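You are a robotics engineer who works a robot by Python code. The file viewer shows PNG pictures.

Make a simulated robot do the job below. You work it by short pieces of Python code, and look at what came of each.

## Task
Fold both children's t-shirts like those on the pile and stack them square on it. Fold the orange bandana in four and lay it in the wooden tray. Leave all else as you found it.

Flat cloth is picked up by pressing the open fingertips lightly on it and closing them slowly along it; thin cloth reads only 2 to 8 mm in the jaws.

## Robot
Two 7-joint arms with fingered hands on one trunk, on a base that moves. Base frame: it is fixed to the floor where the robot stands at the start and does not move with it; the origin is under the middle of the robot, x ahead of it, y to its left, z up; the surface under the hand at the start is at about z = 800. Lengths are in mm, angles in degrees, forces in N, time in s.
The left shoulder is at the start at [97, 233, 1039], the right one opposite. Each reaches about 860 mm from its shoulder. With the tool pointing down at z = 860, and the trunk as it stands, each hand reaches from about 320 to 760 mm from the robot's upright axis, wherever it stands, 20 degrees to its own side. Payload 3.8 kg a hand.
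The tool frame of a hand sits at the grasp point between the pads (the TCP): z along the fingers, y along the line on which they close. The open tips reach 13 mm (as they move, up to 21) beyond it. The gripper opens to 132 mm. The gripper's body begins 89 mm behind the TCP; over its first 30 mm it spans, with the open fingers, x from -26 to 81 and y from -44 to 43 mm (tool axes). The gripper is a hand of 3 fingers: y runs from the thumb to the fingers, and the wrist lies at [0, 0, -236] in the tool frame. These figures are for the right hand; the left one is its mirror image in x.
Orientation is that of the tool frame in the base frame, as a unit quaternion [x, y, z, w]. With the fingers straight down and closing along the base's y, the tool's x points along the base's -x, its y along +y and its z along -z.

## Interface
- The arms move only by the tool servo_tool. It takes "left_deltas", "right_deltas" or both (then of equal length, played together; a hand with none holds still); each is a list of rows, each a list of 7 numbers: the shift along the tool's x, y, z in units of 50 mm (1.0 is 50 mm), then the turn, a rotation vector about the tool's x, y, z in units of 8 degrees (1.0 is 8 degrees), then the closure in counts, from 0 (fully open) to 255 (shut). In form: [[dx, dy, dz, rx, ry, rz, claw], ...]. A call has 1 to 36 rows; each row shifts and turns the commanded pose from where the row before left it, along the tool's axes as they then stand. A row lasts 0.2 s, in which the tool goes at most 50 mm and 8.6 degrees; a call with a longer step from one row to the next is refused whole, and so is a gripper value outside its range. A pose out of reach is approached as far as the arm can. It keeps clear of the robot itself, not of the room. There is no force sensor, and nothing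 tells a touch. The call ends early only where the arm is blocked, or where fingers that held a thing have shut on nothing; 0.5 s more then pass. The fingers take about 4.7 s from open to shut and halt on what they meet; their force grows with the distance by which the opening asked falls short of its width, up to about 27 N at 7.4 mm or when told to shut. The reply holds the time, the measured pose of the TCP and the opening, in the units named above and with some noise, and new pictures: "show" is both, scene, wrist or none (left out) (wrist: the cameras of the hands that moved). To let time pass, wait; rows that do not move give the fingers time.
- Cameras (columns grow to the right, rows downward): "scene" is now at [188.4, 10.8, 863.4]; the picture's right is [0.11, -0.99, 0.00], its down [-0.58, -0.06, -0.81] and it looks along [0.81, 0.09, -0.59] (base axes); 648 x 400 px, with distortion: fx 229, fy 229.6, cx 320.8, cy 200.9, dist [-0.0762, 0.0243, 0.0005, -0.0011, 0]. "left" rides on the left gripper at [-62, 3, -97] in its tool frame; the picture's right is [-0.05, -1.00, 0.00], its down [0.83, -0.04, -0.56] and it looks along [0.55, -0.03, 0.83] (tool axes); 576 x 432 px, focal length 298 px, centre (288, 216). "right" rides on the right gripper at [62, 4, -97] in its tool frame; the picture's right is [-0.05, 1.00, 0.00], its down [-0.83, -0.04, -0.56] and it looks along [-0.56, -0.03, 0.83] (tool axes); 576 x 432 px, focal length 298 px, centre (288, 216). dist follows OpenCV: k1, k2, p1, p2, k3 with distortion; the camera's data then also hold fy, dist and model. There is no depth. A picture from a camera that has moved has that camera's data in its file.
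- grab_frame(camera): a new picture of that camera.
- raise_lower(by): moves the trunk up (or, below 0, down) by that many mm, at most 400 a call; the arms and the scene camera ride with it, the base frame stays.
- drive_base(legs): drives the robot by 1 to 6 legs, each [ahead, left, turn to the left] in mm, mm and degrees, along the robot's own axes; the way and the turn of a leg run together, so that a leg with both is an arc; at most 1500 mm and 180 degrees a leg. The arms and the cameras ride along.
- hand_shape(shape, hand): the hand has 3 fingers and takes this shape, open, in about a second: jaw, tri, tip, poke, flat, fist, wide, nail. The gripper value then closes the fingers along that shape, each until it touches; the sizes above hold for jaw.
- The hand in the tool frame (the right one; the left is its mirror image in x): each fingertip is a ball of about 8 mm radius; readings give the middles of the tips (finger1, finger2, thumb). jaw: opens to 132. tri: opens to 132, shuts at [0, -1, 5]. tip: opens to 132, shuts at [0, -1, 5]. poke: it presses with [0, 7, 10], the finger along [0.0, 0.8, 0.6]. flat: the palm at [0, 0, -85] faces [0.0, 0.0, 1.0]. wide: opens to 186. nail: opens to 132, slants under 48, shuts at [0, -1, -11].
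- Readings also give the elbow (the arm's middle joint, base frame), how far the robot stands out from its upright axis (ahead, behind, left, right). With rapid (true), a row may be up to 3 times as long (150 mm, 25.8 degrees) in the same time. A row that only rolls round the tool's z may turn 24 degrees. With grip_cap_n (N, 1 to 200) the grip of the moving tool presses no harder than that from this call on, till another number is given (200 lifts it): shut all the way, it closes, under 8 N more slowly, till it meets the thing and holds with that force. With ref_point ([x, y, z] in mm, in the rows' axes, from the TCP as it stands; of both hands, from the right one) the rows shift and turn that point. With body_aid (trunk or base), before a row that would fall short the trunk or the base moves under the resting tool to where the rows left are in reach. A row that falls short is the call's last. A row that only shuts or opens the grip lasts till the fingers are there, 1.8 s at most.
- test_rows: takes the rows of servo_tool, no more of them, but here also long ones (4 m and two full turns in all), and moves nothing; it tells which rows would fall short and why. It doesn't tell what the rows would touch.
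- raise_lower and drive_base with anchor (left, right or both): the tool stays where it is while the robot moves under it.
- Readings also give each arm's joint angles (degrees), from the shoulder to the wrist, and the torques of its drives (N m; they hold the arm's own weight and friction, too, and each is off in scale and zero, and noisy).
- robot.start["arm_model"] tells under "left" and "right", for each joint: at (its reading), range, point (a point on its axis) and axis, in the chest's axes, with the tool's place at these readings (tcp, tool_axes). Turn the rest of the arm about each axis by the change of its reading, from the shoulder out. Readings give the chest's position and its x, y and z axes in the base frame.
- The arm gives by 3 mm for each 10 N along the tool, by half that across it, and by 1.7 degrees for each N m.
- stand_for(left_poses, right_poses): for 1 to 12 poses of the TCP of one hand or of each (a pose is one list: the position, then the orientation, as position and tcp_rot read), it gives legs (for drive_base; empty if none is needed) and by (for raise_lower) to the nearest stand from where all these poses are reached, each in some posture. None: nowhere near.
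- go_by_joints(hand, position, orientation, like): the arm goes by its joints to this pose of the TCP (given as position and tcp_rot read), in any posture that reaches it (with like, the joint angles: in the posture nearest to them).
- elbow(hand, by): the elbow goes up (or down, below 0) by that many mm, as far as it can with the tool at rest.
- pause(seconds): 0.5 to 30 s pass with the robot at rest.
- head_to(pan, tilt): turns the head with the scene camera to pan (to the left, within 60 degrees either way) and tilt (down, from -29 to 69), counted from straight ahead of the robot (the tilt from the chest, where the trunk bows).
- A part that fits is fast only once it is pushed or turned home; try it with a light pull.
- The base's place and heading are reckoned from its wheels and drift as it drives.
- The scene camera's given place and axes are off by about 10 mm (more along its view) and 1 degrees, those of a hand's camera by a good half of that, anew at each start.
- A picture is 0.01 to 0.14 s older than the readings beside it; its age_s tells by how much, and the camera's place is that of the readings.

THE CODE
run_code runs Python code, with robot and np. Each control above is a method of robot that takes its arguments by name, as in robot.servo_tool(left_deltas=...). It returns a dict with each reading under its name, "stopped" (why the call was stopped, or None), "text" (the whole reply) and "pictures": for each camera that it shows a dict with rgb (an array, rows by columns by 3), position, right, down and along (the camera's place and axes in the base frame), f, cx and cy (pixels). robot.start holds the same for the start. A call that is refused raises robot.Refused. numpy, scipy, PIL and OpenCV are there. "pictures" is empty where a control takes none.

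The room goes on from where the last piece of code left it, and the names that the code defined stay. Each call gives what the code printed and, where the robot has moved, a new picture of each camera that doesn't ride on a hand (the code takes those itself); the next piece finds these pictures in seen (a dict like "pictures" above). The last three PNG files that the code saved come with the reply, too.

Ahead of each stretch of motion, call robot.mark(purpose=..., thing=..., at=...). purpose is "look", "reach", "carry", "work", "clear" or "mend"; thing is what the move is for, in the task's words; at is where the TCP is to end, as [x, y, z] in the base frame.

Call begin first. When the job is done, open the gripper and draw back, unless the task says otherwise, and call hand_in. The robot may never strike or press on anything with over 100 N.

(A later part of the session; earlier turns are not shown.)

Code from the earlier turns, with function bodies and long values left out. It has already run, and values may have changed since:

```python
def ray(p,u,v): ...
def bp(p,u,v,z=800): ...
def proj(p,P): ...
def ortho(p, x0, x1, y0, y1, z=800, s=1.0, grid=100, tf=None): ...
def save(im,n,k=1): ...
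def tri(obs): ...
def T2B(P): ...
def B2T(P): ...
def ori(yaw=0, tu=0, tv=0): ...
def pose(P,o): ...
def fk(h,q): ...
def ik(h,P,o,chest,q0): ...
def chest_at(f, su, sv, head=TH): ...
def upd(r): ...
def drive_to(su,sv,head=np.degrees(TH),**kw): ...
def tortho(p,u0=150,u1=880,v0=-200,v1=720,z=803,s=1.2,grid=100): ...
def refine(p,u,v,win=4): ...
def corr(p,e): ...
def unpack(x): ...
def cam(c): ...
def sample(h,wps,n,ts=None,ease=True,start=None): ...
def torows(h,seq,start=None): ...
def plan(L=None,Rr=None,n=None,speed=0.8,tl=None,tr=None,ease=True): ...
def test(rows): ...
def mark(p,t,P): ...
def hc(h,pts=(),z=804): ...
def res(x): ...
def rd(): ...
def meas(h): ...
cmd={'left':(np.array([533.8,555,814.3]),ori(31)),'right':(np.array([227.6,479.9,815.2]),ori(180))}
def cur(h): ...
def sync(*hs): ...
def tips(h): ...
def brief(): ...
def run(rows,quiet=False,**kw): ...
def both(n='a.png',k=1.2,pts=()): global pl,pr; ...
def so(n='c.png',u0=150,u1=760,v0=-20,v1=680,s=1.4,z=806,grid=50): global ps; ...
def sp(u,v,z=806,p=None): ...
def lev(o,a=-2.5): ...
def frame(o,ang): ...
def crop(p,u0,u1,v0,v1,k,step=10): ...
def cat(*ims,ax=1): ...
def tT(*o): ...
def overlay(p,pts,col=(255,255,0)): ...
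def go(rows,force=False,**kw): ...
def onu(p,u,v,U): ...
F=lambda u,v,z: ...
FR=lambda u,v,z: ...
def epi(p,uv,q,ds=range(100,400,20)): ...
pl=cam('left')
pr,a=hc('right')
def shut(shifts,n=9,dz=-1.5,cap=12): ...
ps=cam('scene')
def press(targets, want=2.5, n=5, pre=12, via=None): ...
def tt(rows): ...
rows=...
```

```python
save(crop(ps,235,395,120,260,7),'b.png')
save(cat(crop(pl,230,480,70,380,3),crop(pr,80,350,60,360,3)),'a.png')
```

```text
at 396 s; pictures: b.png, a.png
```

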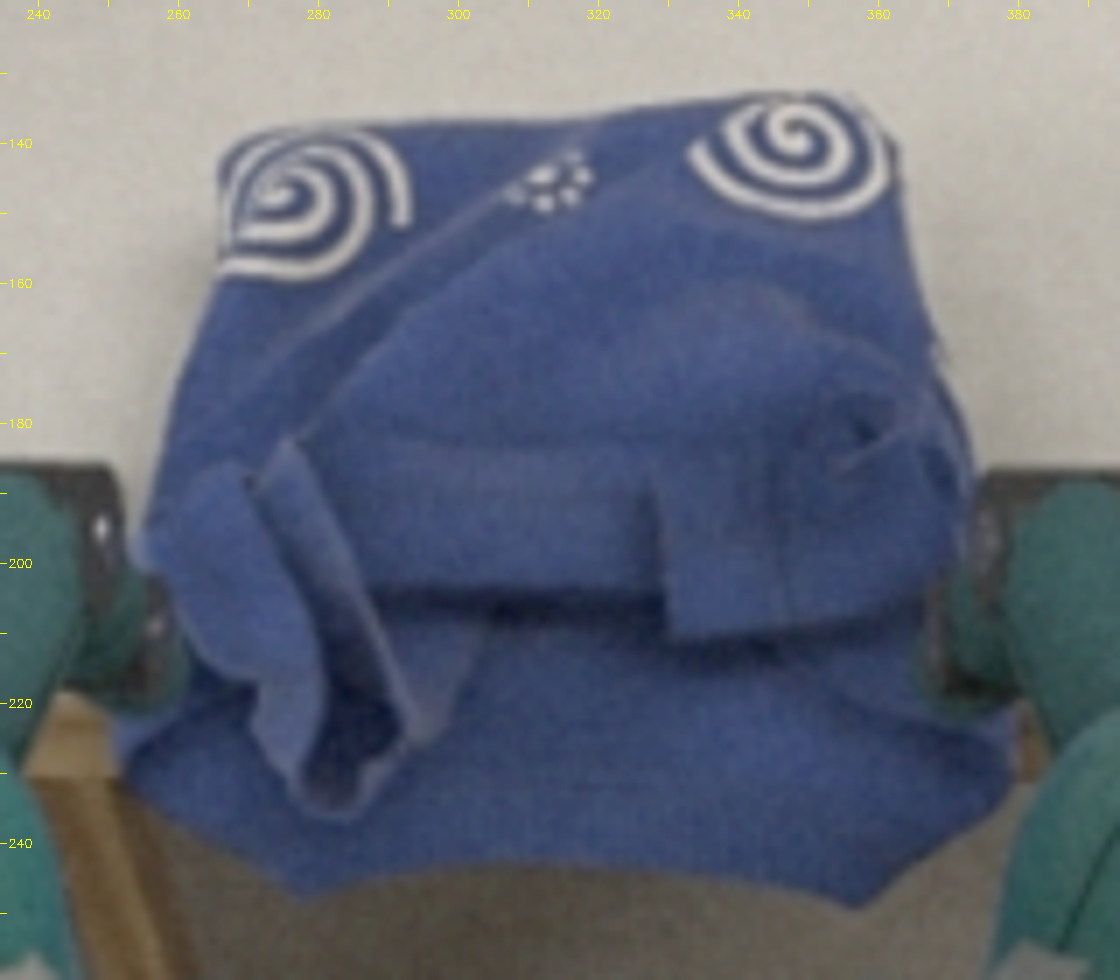

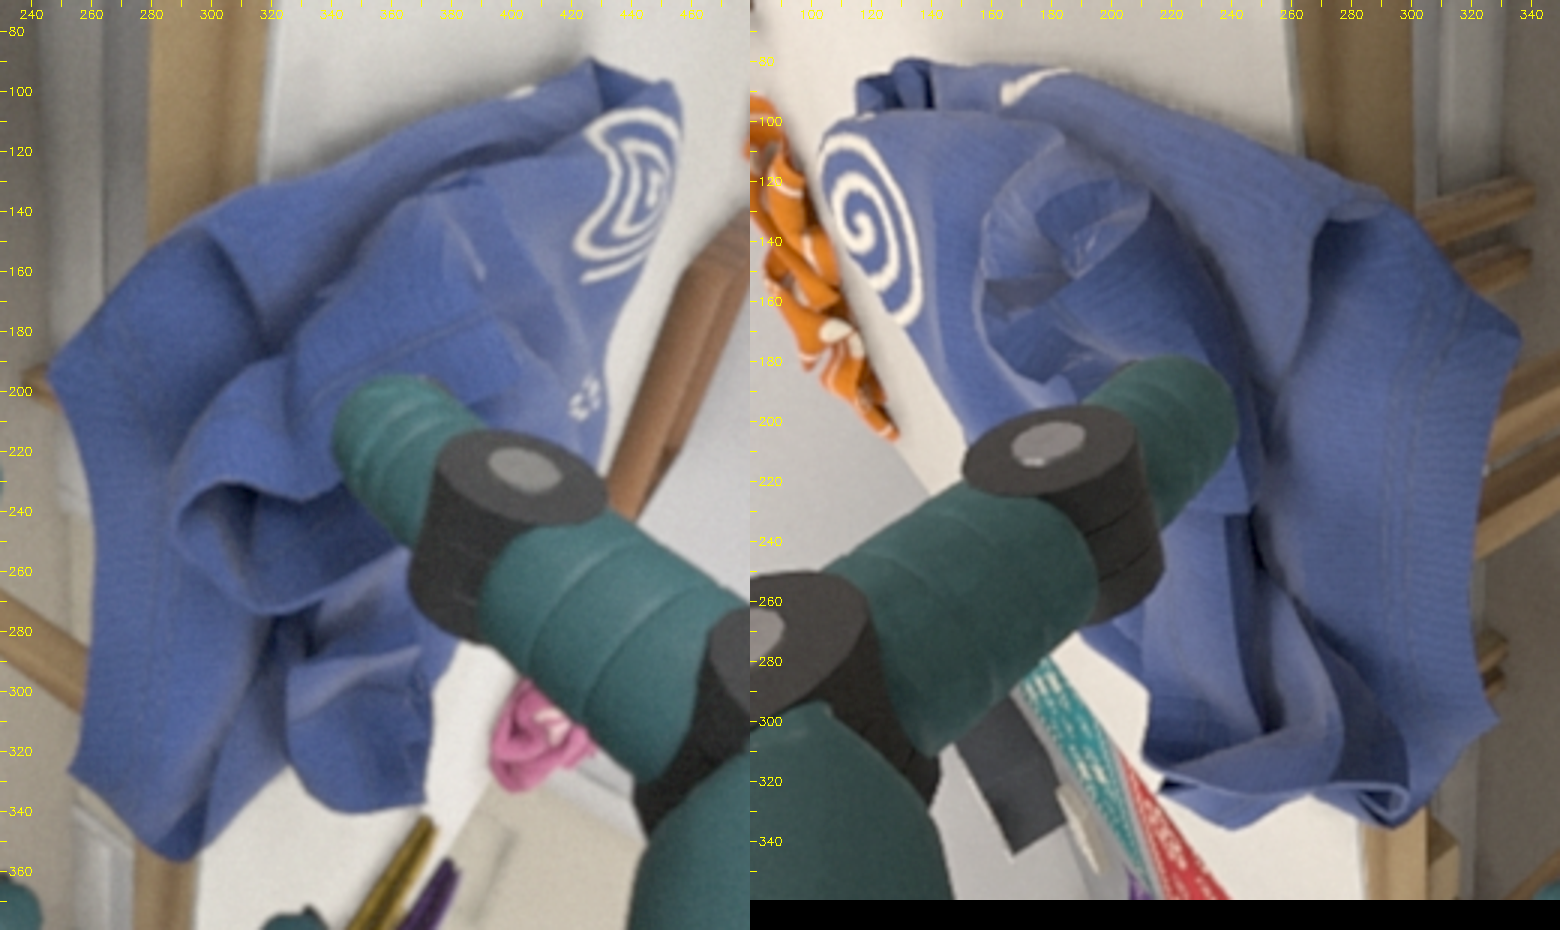

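```python
print('apex R inner',tT((ps,330,210),(pr,247,232),(pl,325,292)))
print('hem R inner',tT((ps,328,186),(pl,371,285)))
print('left tube tip',tT((ps,283,236),(pl,289,243),(pr,298,327)))
print('left hem far',tT((ps,277,182),(pr,212,297)))
print('collar tip L',tT((ps,278,248),(pl,247,192),(pr,329,300)))
print('collar tip R',tT((ps,357,249),(pl,253,326),(pr,336,183)))
print('corner R',tT((ps,379,226),(pl,290,356),(pr,290,130)))
print('corner L',tT((ps,251,227),(pl,293,144)))
for z in (825,835,845): print(z,[sp(x,y,z)[:2] for x,y in((290,181),(320,183),(345,181),(360,180),(300,204),(345,209))])
print(tips('left').round(1),tips('right').round(1))
```

```text
apex R inner (array([166.5, 352.7, 827.1]), [array([1.5, 2.1]), array([-4. ,  1.8]), array([ 0.5, -2.8])])
hem R inner (array([188.4, 356.9, 850.7]), [array([0.4, 0.8]), array([ 1.5, -0.5])])
left tube tip (array([132.2, 410.5, 819.1]), [array([1.1, 1.6]), array([ 0.6, -2.4]), array([-2.6,  1.1])])
left hem far (array([204. , 425.6, 843.5]), [array([-0.3,  0.8]), array([-1.4, -0.5])])
collar tip L (array([140.5, 422.2, 781.1]), [array([0.8, 1.2]), array([ 2.1, -1.6]), array([-0.5,  0.6])])
collar tip R (array([130.9, 319. , 792.9]), [array([0.4, 1.7]), array([ 0.9, -0.9]), array([-3.1,  0. ])])
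corner R (array([145.1, 291.3, 815.9]), [array([1.3, 4.8]), array([-1.4, -3. ]), array([-16.2,   1.5])])
corner L (array([152.7, 455.4, 806.6]), [array([1.2, 3.1]), array([ 8.1, -2.9])])
825 [array([229.8, 411.4]), array([225.7, 367. ]), array([230.7, 329.8]), array([233.4, 306.9]), array([182.6, 393.9]), array([173.9, 334.5])]
835 [array([217.9, 409.5]), array([214. , 367.2]), array([218.8, 331.7]), array([221.3, 309.9]), array([172.9, 392.9]), array([164.6, 336.2])]
845 [array([206. , 407.7]), array([202.3, 367.4]), array([206.9, 333.6]), array([209.3, 312.8]), array([163.1, 391.8]), array([155.3, 337.9])]
[[ 96.9 452.1 803. ]
 [ 96.9 428.1 803. ]
 [135.1 440.  850.6]] [[102.4 298.5 799.6]
 [103.  322.3 798.6]
 [140.9 311.  847.9]]
at 396 s; pictures: none, as the robot has not moved
```

```python
def byth(T,o,c,dig=-1):
    # TCP pose that puts the thumb (dig=-1) or the fingers' middle (dig=+1) at T
    g=132*(1-c/255)+17
    return (np.array(T,float)-B2T(o.apply([0,dig*g/2,5])),o,c)
o=ori(90,0,-42)
mark('work','blue t-shirt',[175,425,805])
def path(v,du,dz):
    return [byth([150+du,v+(10 if v>370 else -10),872+dz],o,90),byth([205+du,v,872+dz],o,30),byth([226+du,v,843+dz],o,30)]
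rows=plan(L=path(425,0,2),Rr=path(323,6,0),n=15,tl=[0.45,0.8,1],tr=[0.45,0.8,1],ease=False)
go(rows)
print(tips('left').round(1),tips('right').round(1))
both('w.png')
```

```text
left [173.2 424.9 803.8] off [ 0.1 -0.1 -0.3] 0.1 gap 115.5 q [  89.   28. -115.  121. -155.   83.  134.]
right [181.3 320.8 802.6] off [ 2.2 -2.2  0.5] 3.8 gap 114.9 q [  89.   25. -116.  119. -158.   86.  136.]
base [-223.  368.] -20.8 stopped None t 400.0
[[128.3 436.9 754.9]
 [127.4 413.3 755.5]
 [226.3 425.4 846.9]] [[139.2 309.6 751.2]
 [138.9 332.8 752.1]
 [231.6 321.7 848.5]]
at 400 s; pictures: scene, w.png
```

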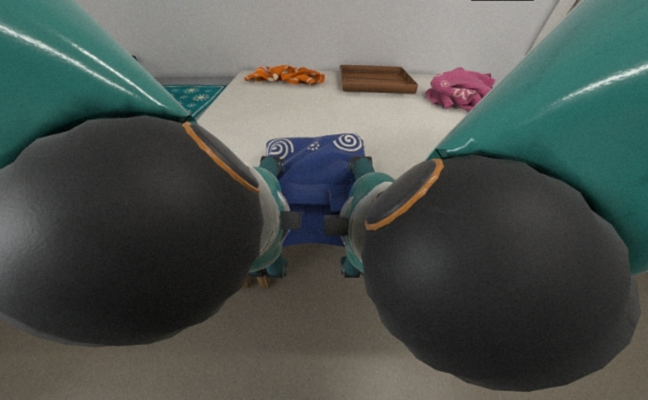

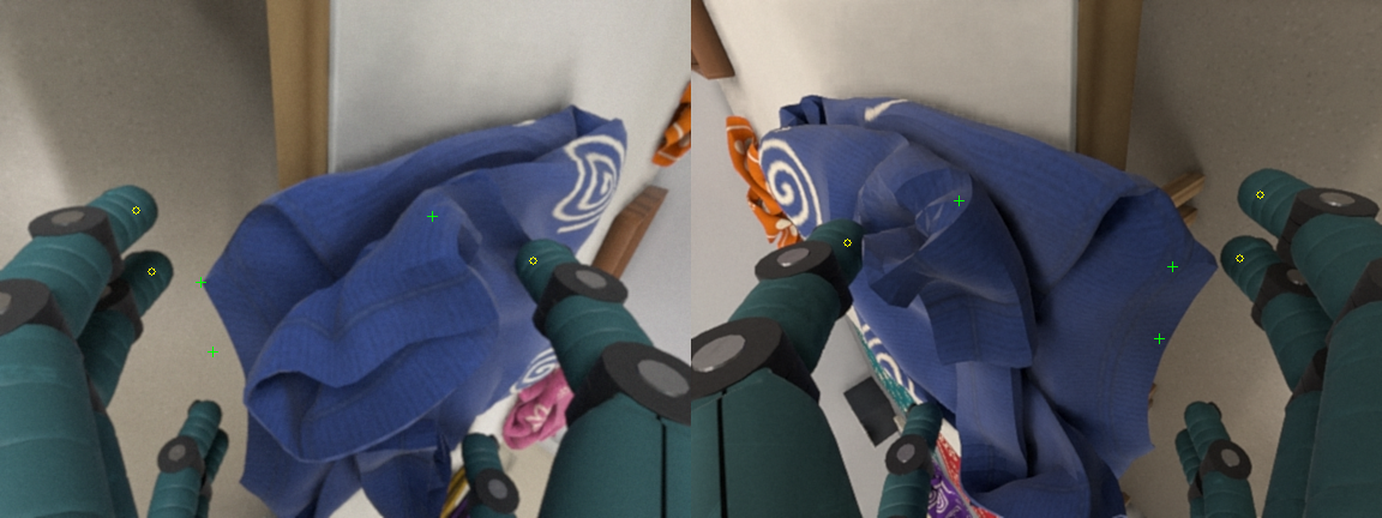

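```python
def path(v,du,dz):
    return [byth([216+du,v,836+dz],o,35),byth([185+du,v,831+dz],o,55),byth([150+du,v,827+dz],o,85)]
rows=plan(L=path(427,0,2),Rr=path(320,6,0),n=10,tl=[0.2,0.6,1],tr=[0.2,0.6,1],ease=False)
go(rows)
print(tips('left').round(1),tips('right').round(1))
both('w.png');ps=cam('scene');save(crop(ps,235,395,120,260,6),'b.png')
```

```text
left [107.8 427.3 797.2] off [ 0.1  0.3 -0.4] 0.1 gap 87.0 q [  86.   24. -118.  129. -158.   95.  141.]
right [116.8 317.8 793.2] off [ 3.2 -2.2 -2.4] 3.8 gap 87.3 q [  84.   21. -118.  125. -161.   97.  141.]
base [-223.  368.] -20.8 stopped None t 403.2
[[ 73.  439.2 759.2]
 [ 74.  415.1 758.3]
 [149.1 426.7 828.6]] [[ 84.2 305.6 752.8]
 [ 84.5 330.2 753.2]
 [156.9 317.8 828.8]]
at 403 s; pictures: scene, w.png, b.png
```

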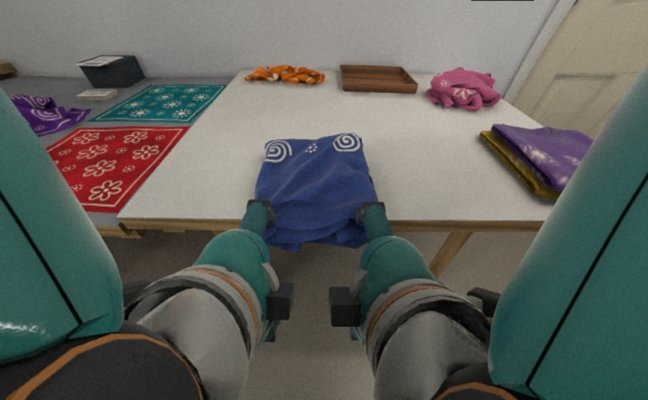

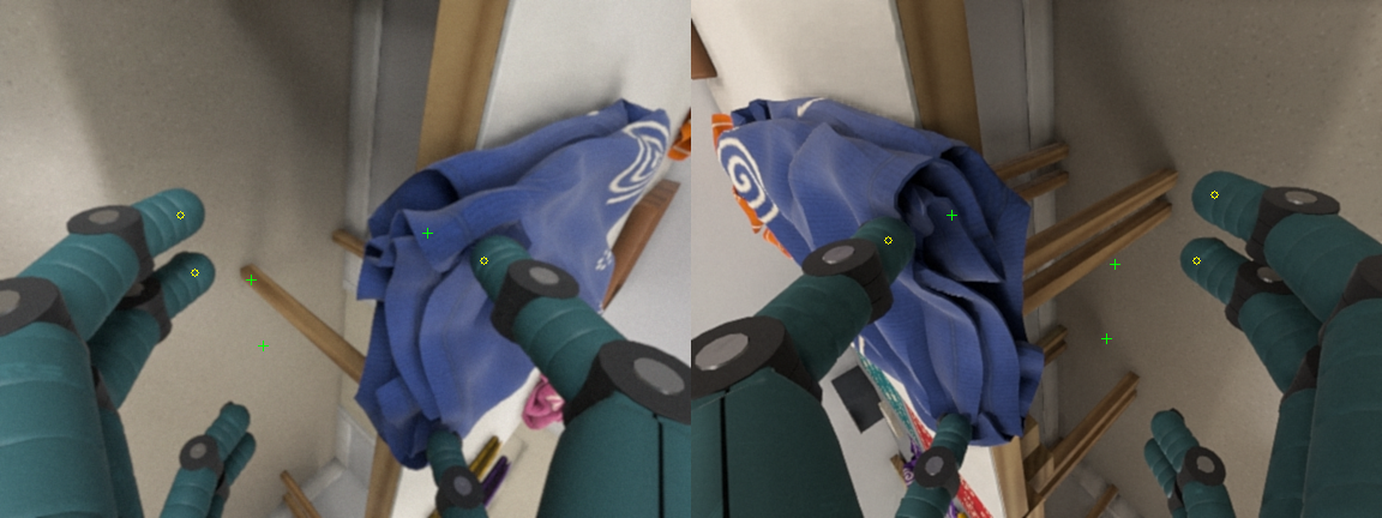

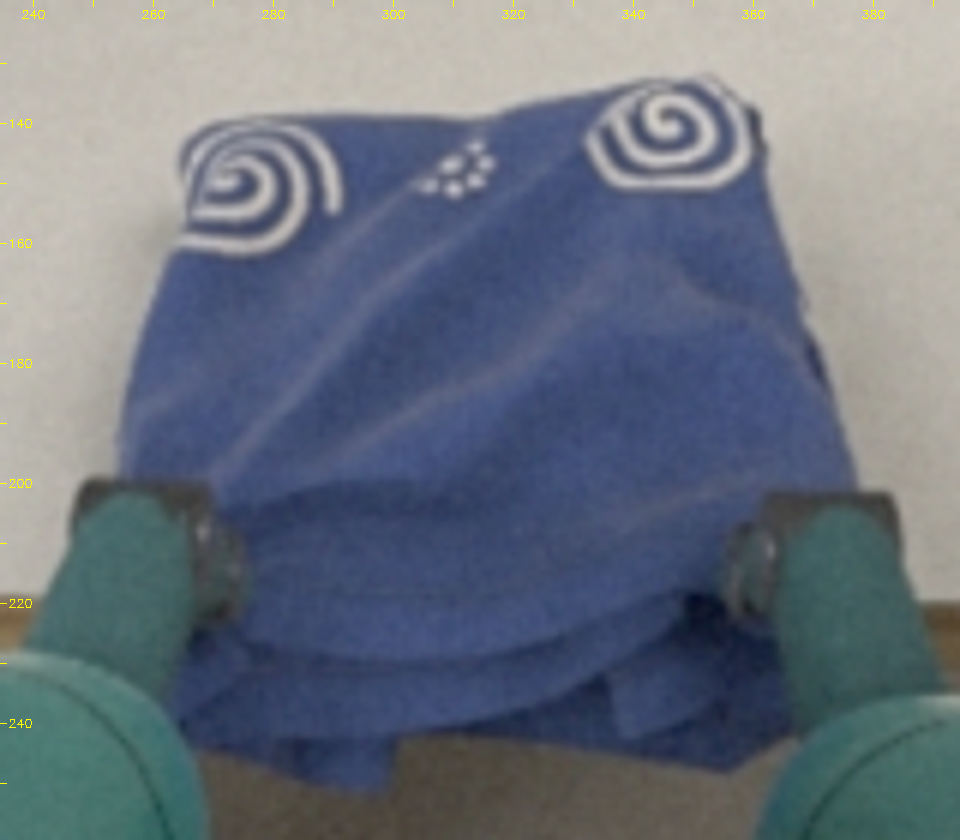

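```python
sync()
o=ori(90,0,-50);o1=ori(90,0,-46)
mark('reach','blue t-shirt',[162,432,813])
def path(v,du,dz,u0):
    return [byth([152+du,v,850+dz],o1,80),byth([u0+du,v,850+dz],o,75),byth([u0+du,v,824+dz],o,110)]
rows=plan(L=path(433,0,3,193),Rr=path(315,5,0,200),n=10,tl=[0.25,0.65,1],tr=[0.25,0.65,1],ease=False)
go(rows)
print(tips('left').round(1),tips('right').round(1))
both('w.png')
```

```text
left [159.7 432.3 794.4] off [ 0.1 -0.7 -0.6] 0.4 gap 79.8 q [  88.   23. -122.  122. -164.   92.  142.]
right [171.3 314.9 791.5] off [-0.3 -0.1 -0.5] 0.3 gap 77.4 q [  86.   22. -119.  118. -163.   91.  139.]
base [-223.  368.] -20.8 stopped None t 405.7
[[133.5 444.6 756.2]
 [134.  420.5 755.1]
 [195.7 432.4 828.3]] [[145.8 302.4 754.1]
 [146.3 326.4 753.6]
 [204.3 315.5 825.2]]
at 406 s; pictures: scene, w.png
```

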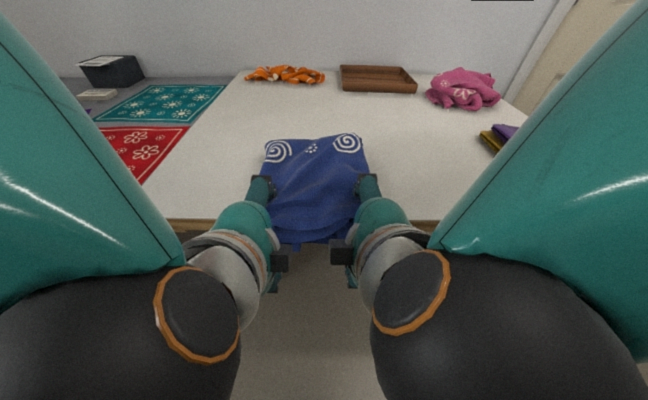

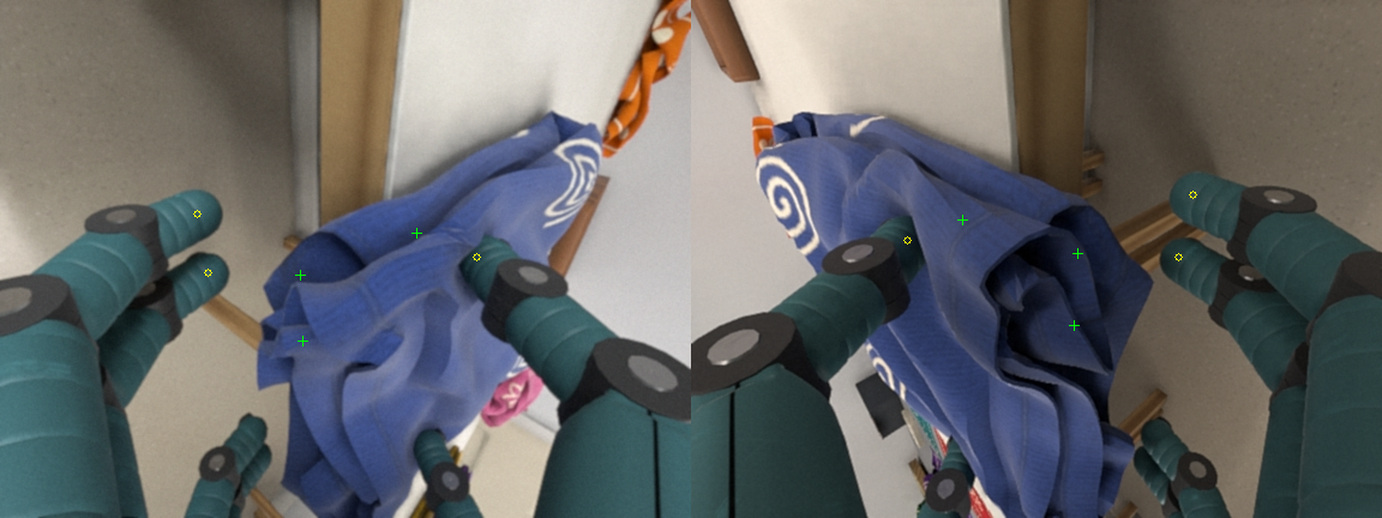

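```python
def path(v,du,dz,u0):
    w=[byth([u0+du,v,824+dz],o,150),byth([180+du,v,823+dz],o,195),byth([170+du,v,823+dz],o,226)]
    return w+[(w[-1][0]+[-2,0,1],o,255)]
rows=plan(L=path(433,0,3,193),Rr=path(315,5,0,194),n=17,tl=[0.27,0.58,0.8,1],tr=[0.27,0.58,0.8,1],ease=False)
go(rows,grip_cap_n=18)
mark('carry','blue t-shirt',[165,433,860])
go(plan(L=[(cmd['left'][0]+[2,0,45],)],Rr=[(cmd['right'][0]+[2,0,45],)],n=4))
both('w.png')
```

```text
left [153.5 432.8 817.8] off [-0.4 -0.2 -0.2] 0.3 gap 11.4 q [  89.   24. -120.  126. -162.   95.  142.]
right [159.4 314.8 814.7] off [ 0.5 -0.2 -0.3] 0.3 gap 13.2 q [  88.   24. -117.  123. -161.   95.  139.]
base [-223.  368.] -20.8 stopped None t 410.9
left [155.3 433.2 862.9] off [-0.6  0.2 -0.1] 0.3 gap 10.8 q [  95.   28. -117.  132. -157.   96.  141.]
right [160.6 315.1 859.8] off [-0.3  0.1 -0.2] 0.5 gap 13.2 q [  93.   26. -114.  129. -156.   96.  138.]
base [-223.  368.] -20.8 stopped None t 412.2
at 412 s; pictures: scene, w.png
```

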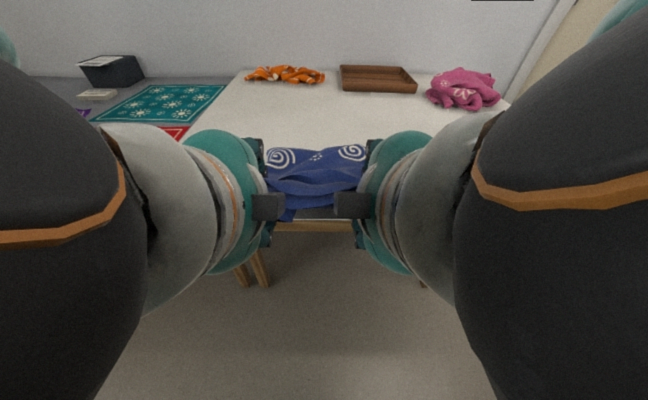

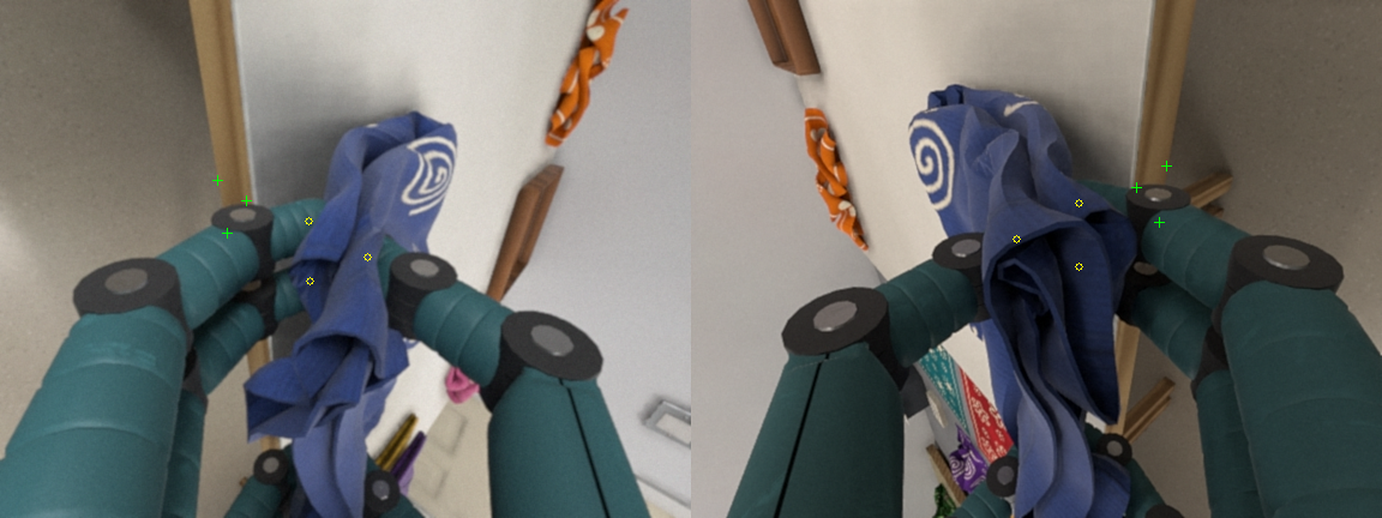

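```python
mark('carry','blue t-shirt',[240,436,1062])
L=[([190,434,940],ori(90,0,-42)),([245,436,1015],ori(90,0,-30)),([235,436,1065],ori(90,0,-22))]
Rr=[([195,314,937],ori(90,0,-42)),([250,312,1012],ori(90,0,-30)),([240,312,1062],ori(90,0,-22))]
go(plan(L=L,Rr=Rr,speed=0.6))
both('w.png')
```

```text
NOT RUN: right hand would fall short: row 2, 3, 4, 5 (row 2: the arm would meet the robot's body; short by 14.0 mm and 1.0 degrees; another posture of the arm reaches the last pose; with body_aid the robot looks for a place from which the rows are in reach)
left 
Traceback (most recent call last):
  File "code131", line 4, in <module>
    go(plan(L=L,Rr=Rr,speed=0.6))
    ~~^^^^^^^^^^^^^^^^^^^^^^^^^^^
  File "code41", line 7, in go
    print('NOT RUN:',t['text'].split('fingertips at')[0][:600]);raise SystemExit
                                                                ^^^^^^^^^^^^^^^^
SystemExit
at 412 s; pictures: scene
```

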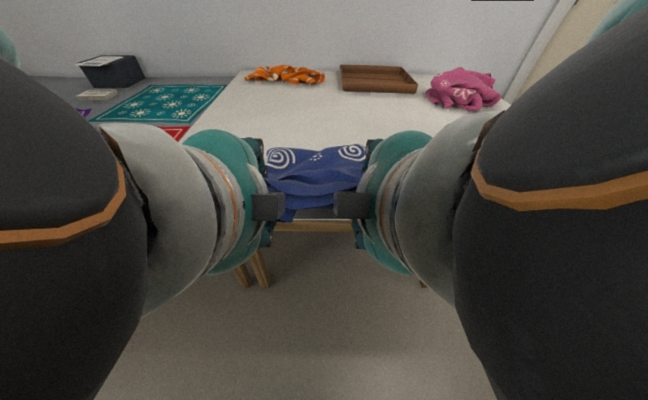

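```python
for a,b in (((215,915,-38),(275,1000,-25)),((235,905,-35),(290,990,-22))):
    L=[([a[0],434,a[1]],ori(90,0,a[2])),([b[0],436,b[1]],ori(90,0,b[2])),([265,436,1065],ori(90,0,-18))]
    Rr=[([a[0]+5,314,a[1]-3],ori(90,0,a[2])),([b[0]+5,312,b[1]-3],ori(90,0,b[2])),([270,312,1062],ori(90,0,-18))]
    rows=plan(L=L,Rr=Rr,speed=0.6);s=tt(rows);print(s)
    if s=='OK': break
go(rows)
both('w.png')
```

```text
OK
left [ 265.3  435.7 1065. ] off [ 0.3 -0.3  0. ] 0.3 gap 10.2 q [119.  50. -96. 103. -83.  70.  76.]
right [ 270.5  312.8 1061.5] off [ 0.5  0.8 -0.5] 0.2 gap 10.8 q [115.  47. -91. 100. -85.  74.  77.]
base [-223.  368.] -20.8 stopped None t 415.7
at 416 s; pictures: scene, w.png
```

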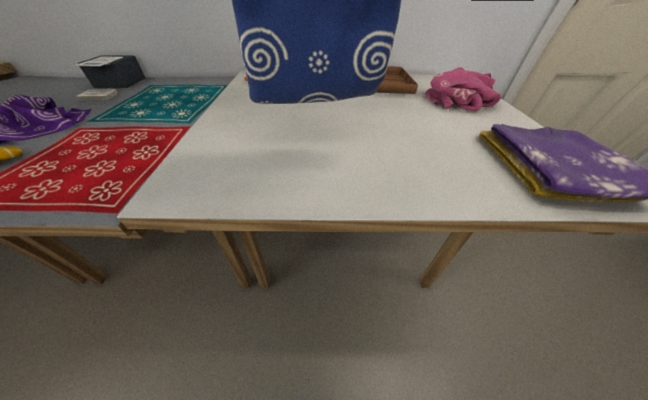

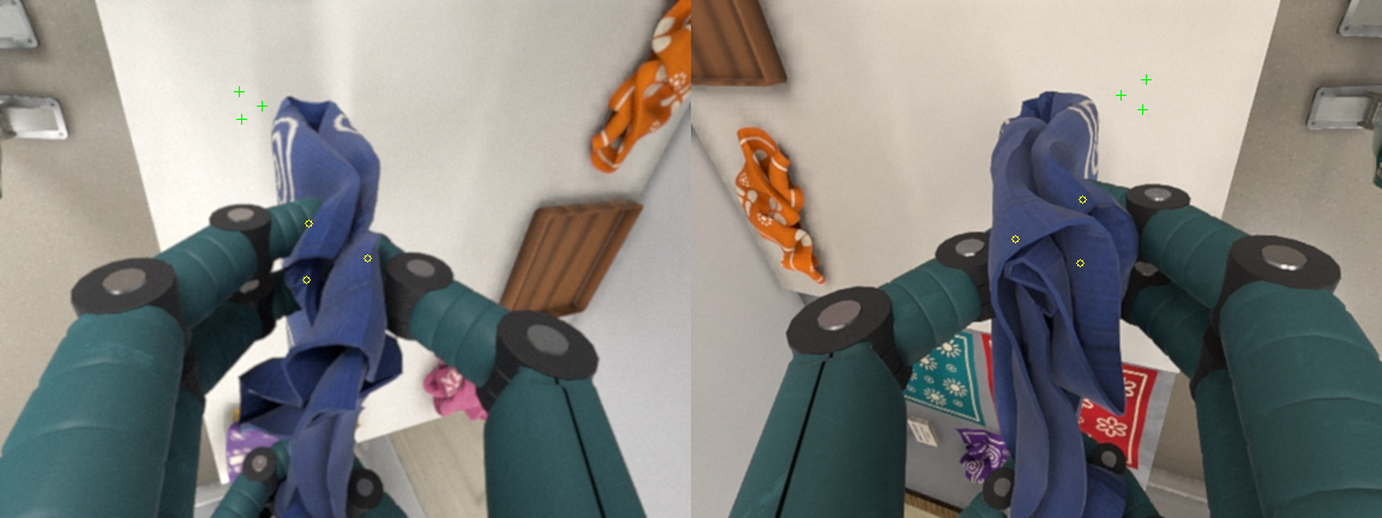

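```python
ps=cam('scene')
print(tT((ps,250,101),(pl,240,81)),tT((ps,375,94),(pr,300,77)))
print([onu(ps,x,y,272) for x,y in((250,101),(315,103),(375,94),(241,50),(395,30))])
mark('carry','blue t-shirt',[222,-3,1065])
rows=plan(L=[([125,436,1065],ori(90,0,-8))],Rr=[([130,312,1062],ori(90,0,-8))],speed=0.7)
print(tt(rows))
```

```text
(array([277.2, 462.4, 924.5]), [array([-0.4,  0.2]), array([0.4, 0.9])]) (array([309.3, 289.5, 925.3]), [array([-1.1, -0.5]), array([ 0.9, -2.5])])
[array([272., 460., 927.]), array([272., 375., 924.]), array([272., 297., 938.]), array([272., 460., 986.]), array([ 272.,  287., 1008.])]
OK
at 417 s; pictures: scene
```

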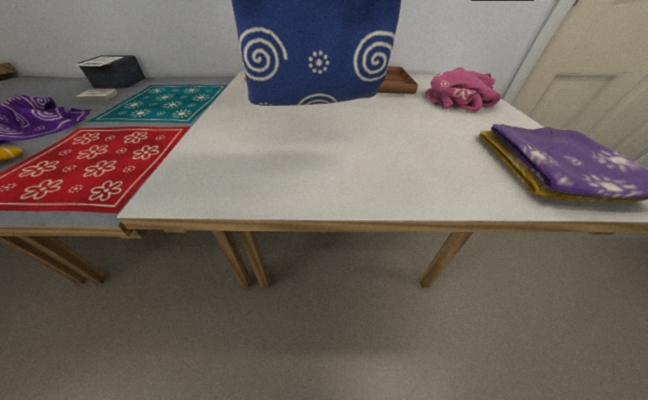

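```python
for su in (-70,-95,-120):
  for tvE in (35,45):
    d=-223-su
    def pth(v,du,dz):
        return [([212+d+du,v,1040+dz],ori(90,0,0)),([214+d+du,v,978+dz],ori(90,0,3)),([275+d+du,v,945+dz],ori(90,0,18)),([335+d+du,v,872+dz],ori(90,0,tvE)),([400+d+du,v,880+dz],ori(90,0,tvE-3))]
    print(su,tvE,tt(plan(L=pth(430,0,0),Rr=pth(306,5,-3),n=26)))
```

```text
-70 35 OK
-70 45 left hand would fall short: row 25, 26 (row 25: joint 6 at its end (1 is at the shoulder); short by 14.0 mm and 1.0 degrees; the last pose is in reach | right hand would fall short: row 24, 25, 26 (row 24: joint 6 at its end (1 is at the shoulder); short by 6.0 mm and 0.0 degrees; the last pose is in r
-95 35 left hand would fall short: row 26 (row 26: the arm is stretched; short by 15.0 mm and 1.0 degrees; the last pose is in reach with the trunk moved by  | right hand would fall short: row 25, 26 (row 25: the arm is stretched; short by 10.0 mm and 0.0 degrees; the last pose is in reach with the trunk move
-95 45 left hand would fall short: row 23, 24, 25, 26 (row 23: the arm is stretched; short by 15.0 mm and 1.0 degrees; the last pose is in reach with the tru | right hand would fall short: row 22, 23, 24, 25, 26 (row 22: the arm is stretched; short by 5.0 mm and 1.0 degrees; the last pose is in reach with the
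-120 35 left hand would fall short: row 23, 24, 25, 26 (row 23: the arm is stretched; short by 6.0 mm and 0.0 degrees; the last pose is in reach with the trun | right hand would fall short: row 23, 24, 25, 26 (row 23: the arm is stretched; short by 15.0 mm and 1.0 degrees; the last pose is in reach with the tr
-120 45 left hand would fall short: row 21, 22, 23, 24, 25, 26 (row 21: the arm is stretched; short by 7.0 mm and 2.0 degrees; the last pose is in reach with  | right hand would fall short: row 21, 22, 23, 24, 25, 26 (row 21: joint 6 at its end (1 is at the shoulder); short by 10.0 mm and 3.0 degrees; the last
at 417 s; pictures: scene
```

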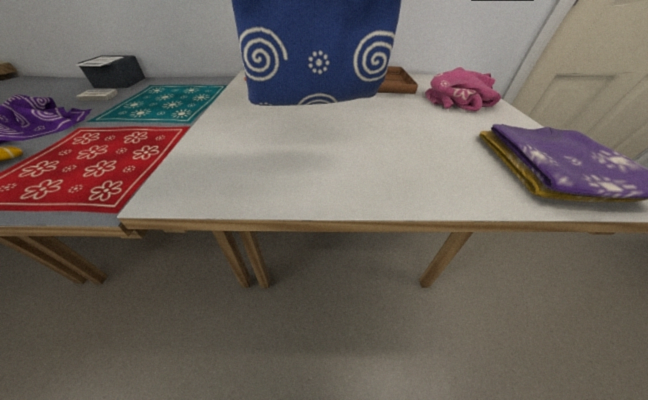

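```python
mark('carry','blue t-shirt',[222,-3,1035])
go(plan(L=[([60,436,1035],ori(90,0,0))],Rr=[([65,312,1032],ori(90,0,0))],speed=0.6),quiet=True)
drive_to(-60,-71);sync();brief()
both('w.png')
a=tortho(pl,150,460,-200,70,z=838,s=2.2,grid=20)
b=tortho(pr,150,460,-200,70,z=838,s=2.2,grid=20)
save(cat(a,b),'a.png')
```

```text
left [ 215.8   -1.  1034.8] off [0. 0. 0.] 0.0 gap 9.9 q [121.  54. -93. 130. -68.  70.  94.]
right [ 219.6 -123.9 1032. ] off [0. 0. 0.] 0.0 gap 10.8 q [117.  51. -88. 128. -70.  73.  97.]
base [-70. -65.] -21.4 stopped None t 424.4
at 425 s; pictures: scene, w.png, a.png
```

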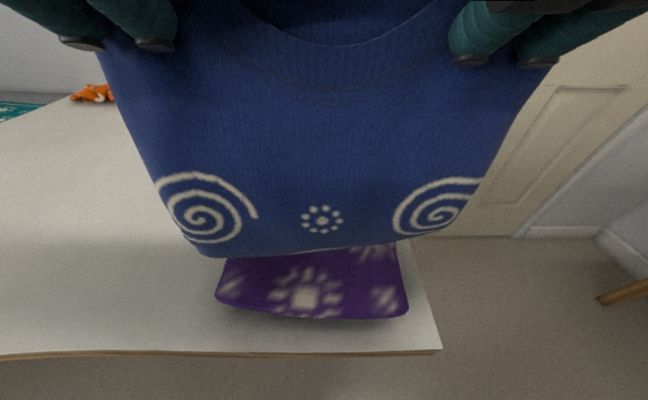

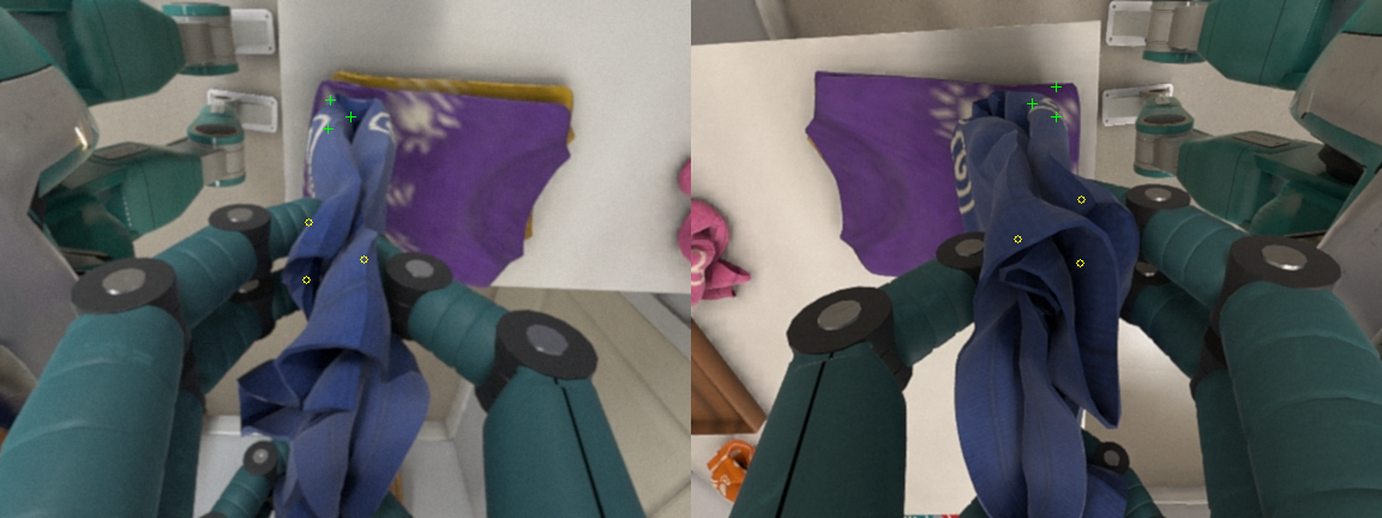

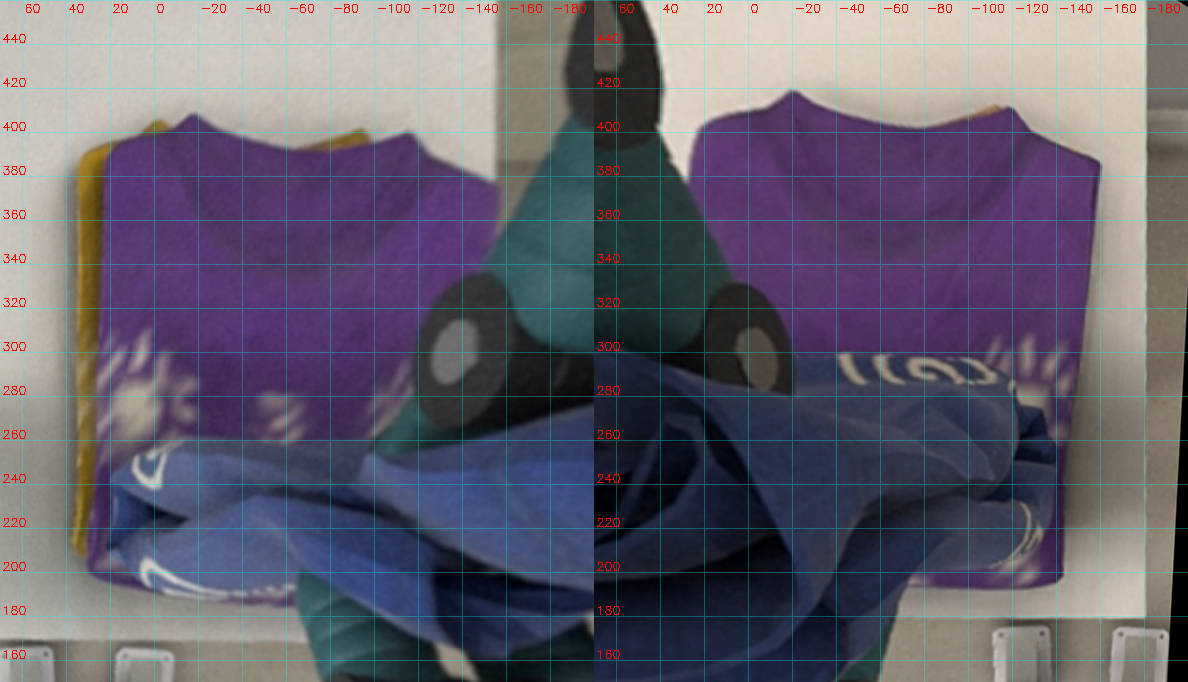

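```python
ps=cam('scene');both('w.png')
save(cat(crop(pl,240,350,50,200,4),crop(pr,200,340,50,200,4)),'a.png');save(crop(ps,130,520,150,340,3),'b.png')
print('spiralL',tT((ps,200,217),(pl,262,125)),'spiralR',tT((ps,440,215),(pr,305,100)))
print([onu(ps,x,y,205) for x,y in((205,255),(320,250),(440,232),(155,182),(482,180))])
print('pile near',[sp(x,y,828) for x,y in((216,300),(310,319),(407,315))])
print('pile R near corner',tT((ps,408,308),(pr,321,72)),'L',tT((ps,216,298),(pl,266,68)))
```

```text
spiralL (array([205.4,   5.5, 944.7]), [array([-8.1,  6. ]), array([5.8, 6.4])]) spiralR (array([ 213.2, -140.6,  942.4]), [array([0.3, 0.2]), array([-0.2,  0.3])])
[array([205.,   9., 912.]), array([205., -67., 918.]), array([ 205., -140.,  936.]), array([205.,  11., 975.]), array([ 205., -145.,  977.])]
pile near [array([207.9,  29.5, 828. ]), array([191.1, -59.5, 828. ]), array([ 192.7, -148. ,  828. ])]
pile R near corner (array([ 194.3, -142.6,  845.4]), [array([-1.6, -1.6]), array([ 1.6, -1.5])]) L (array([201.5,  27. , 840.6]), [array([-3.9,  3.6]), array([3.5, 3.4])])
at 426 s; pictures: w.png, a.png, b.png
```

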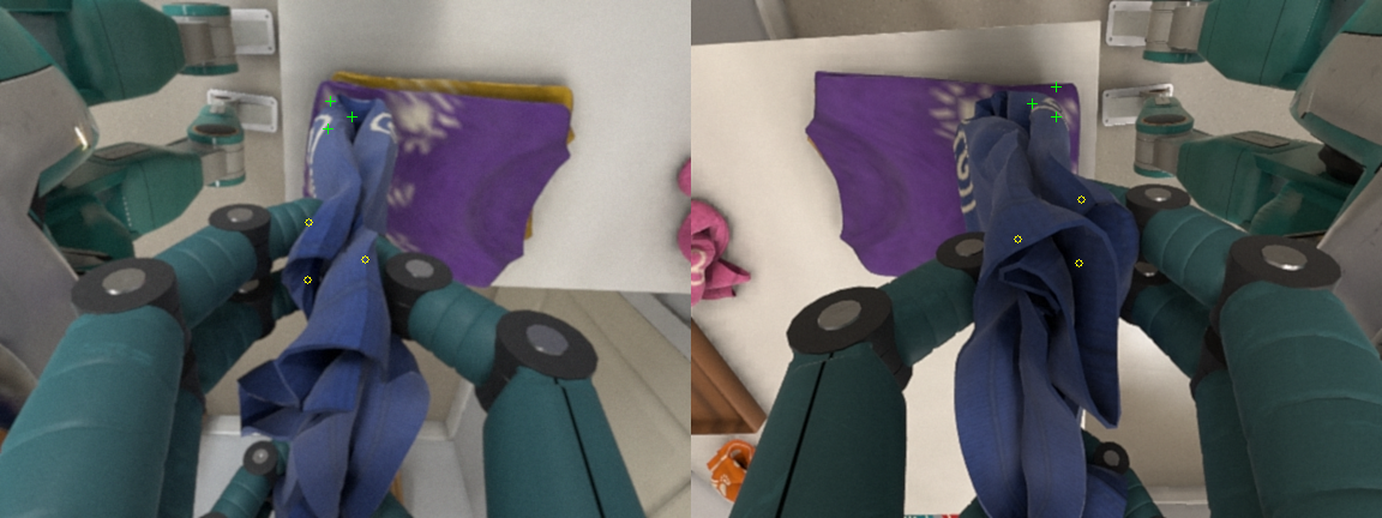

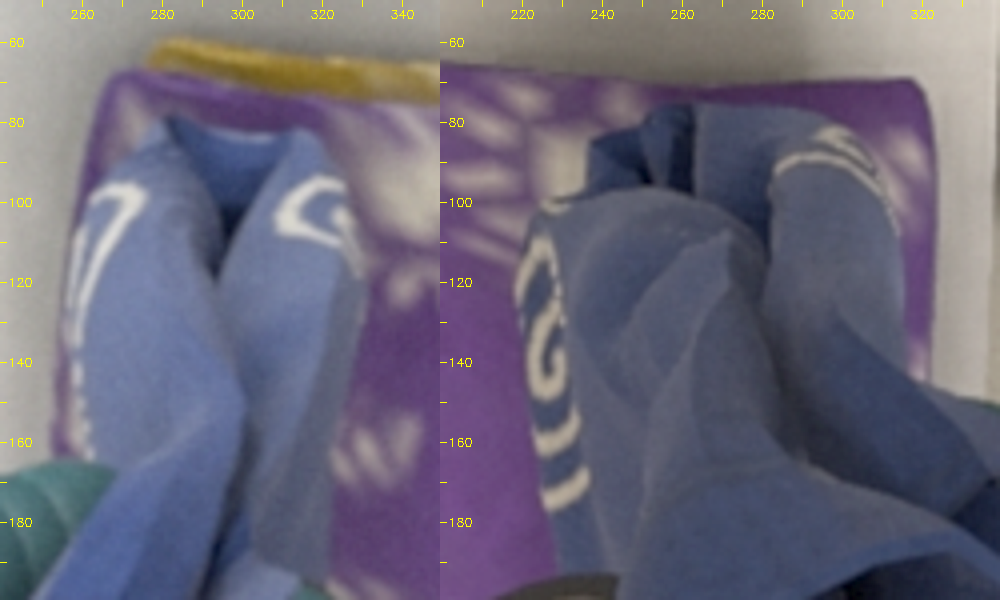

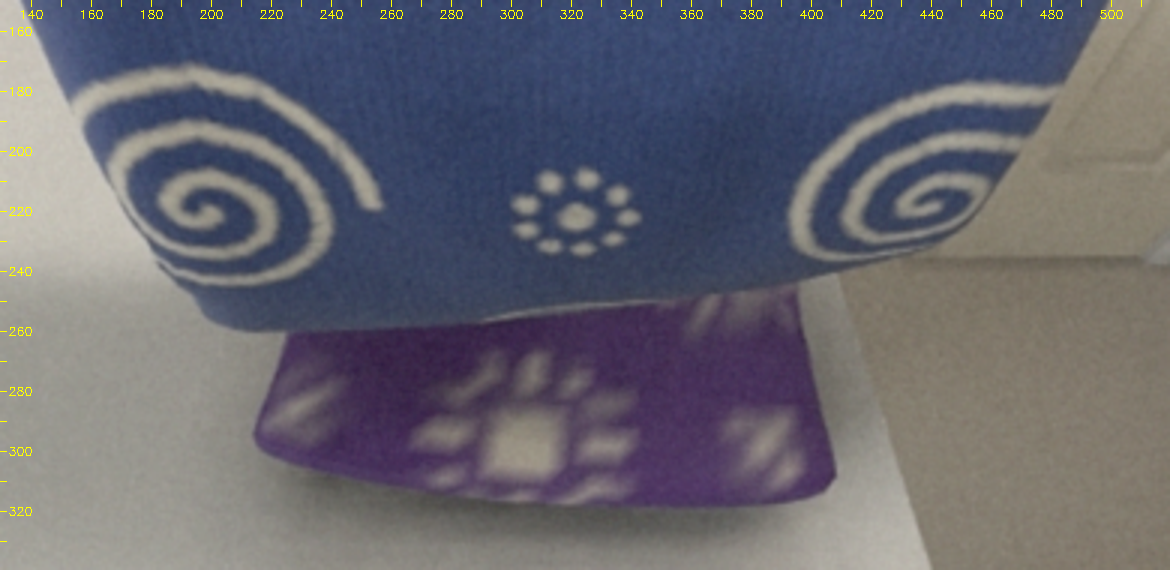

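```python
mark('carry','blue t-shirt',[328,2,872])
def pth(v,du,dz):
    return [([188+du,v+5,1005+dz],ori(90,0,2)),([196+du,v+6,972+dz],ori(90,0,6)),([255+du,v+5,935+dz],ori(90,0,20)),([305+du,v+3,895+dz],ori(90,0,31)),([324+du,v+2,872+dz],ori(90,0,35))]
rows=plan(L=pth(-1,0,0),Rr=pth(-124,4,-3),speed=0.55)
go(rows)
both('w.png');so(u0=130,u1=480,v0=-220,v1=100,s=2.4,z=850,grid=20)
```

```text
left [323.5   0.5 874.6] off [-0.5 -0.5  2.6] 0.5 gap 9.9 q [ 92.  31. -98.  69. -53.  88.  48.]
right [ 327.9 -121.4  870.8] off [-0.1  0.6  1.8] 0.4 gap 10.8 q [ 90.  27. -93.  64. -57.  92.  49.]
base [-70. -65.] -21.4 stopped None t 428.8
at 429 s; pictures: scene, w.png, c.png
```

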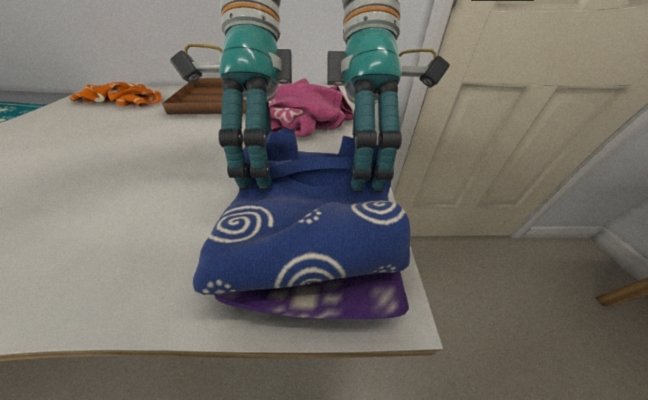

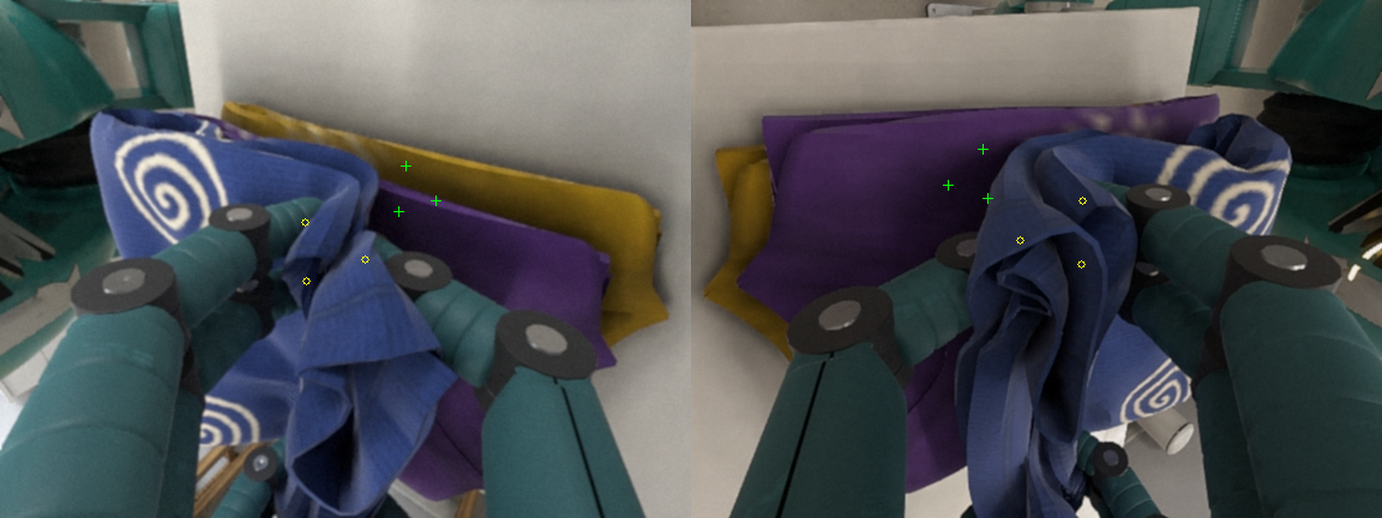

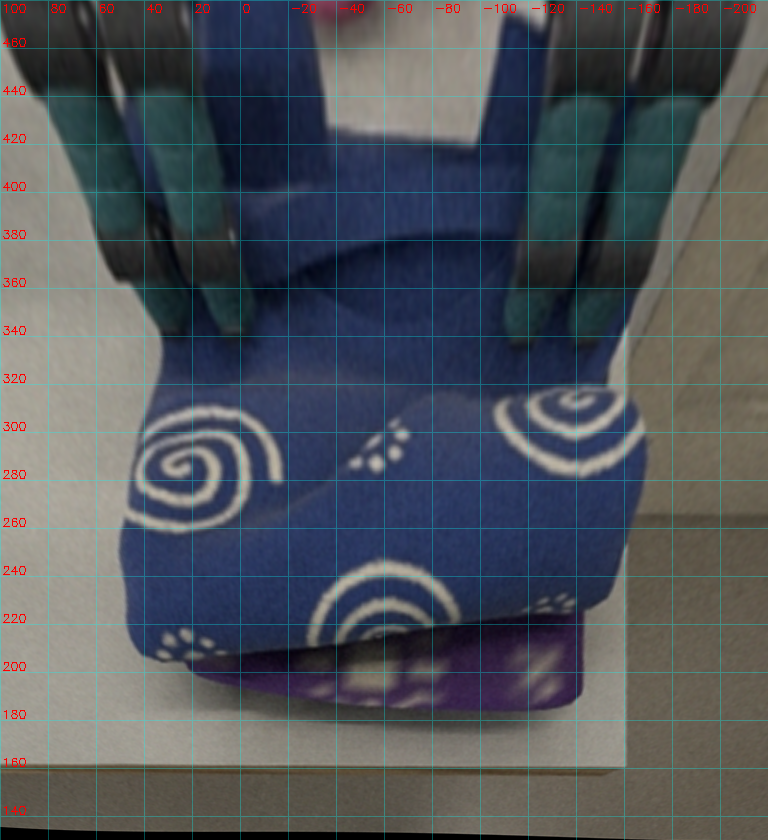

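```python
save(cat(crop(pl,60,340,70,270,3),crop(pr,230,520,60,260,3)),'a.png');save(crop(ps,180,430,120,330,4),'b.png')
print('spiralL',tT((ps,241,222),(pl,141,170)),'spiralR',tT((ps,379,205),(pr,455,176)))
print('cornerL',tT((ps,197,289),(pl,83,93)),'cornerR',tT((ps,405,269),(pr,462,97)))
print('purple R',tT((ps,408,308),(pr,439,80)))
```

```text
spiralL (array([252.8,   3.3, 888. ]), [array([-2. ,  0.7]), array([1.9, 3.7])]) spiralR (array([ 266.4, -122.6,  896.1]), [array([0.6, 0.2]), array([-0.6,  1.4])])
cornerL (array([196.3,  27.3, 877.7]), [array([-3.2,  0.5]), array([3.3, 3.9])]) cornerR (array([ 219.1, -142.1,  865.7]), [array([ 0., -0.]), array([-0. ,  0.1])])
purple R (array([ 196.2, -145.4,  837.5]), [array([-1.7, -0.4]), array([ 1.5, -2.4])])
at 429 s; pictures: a.png, b.png
```

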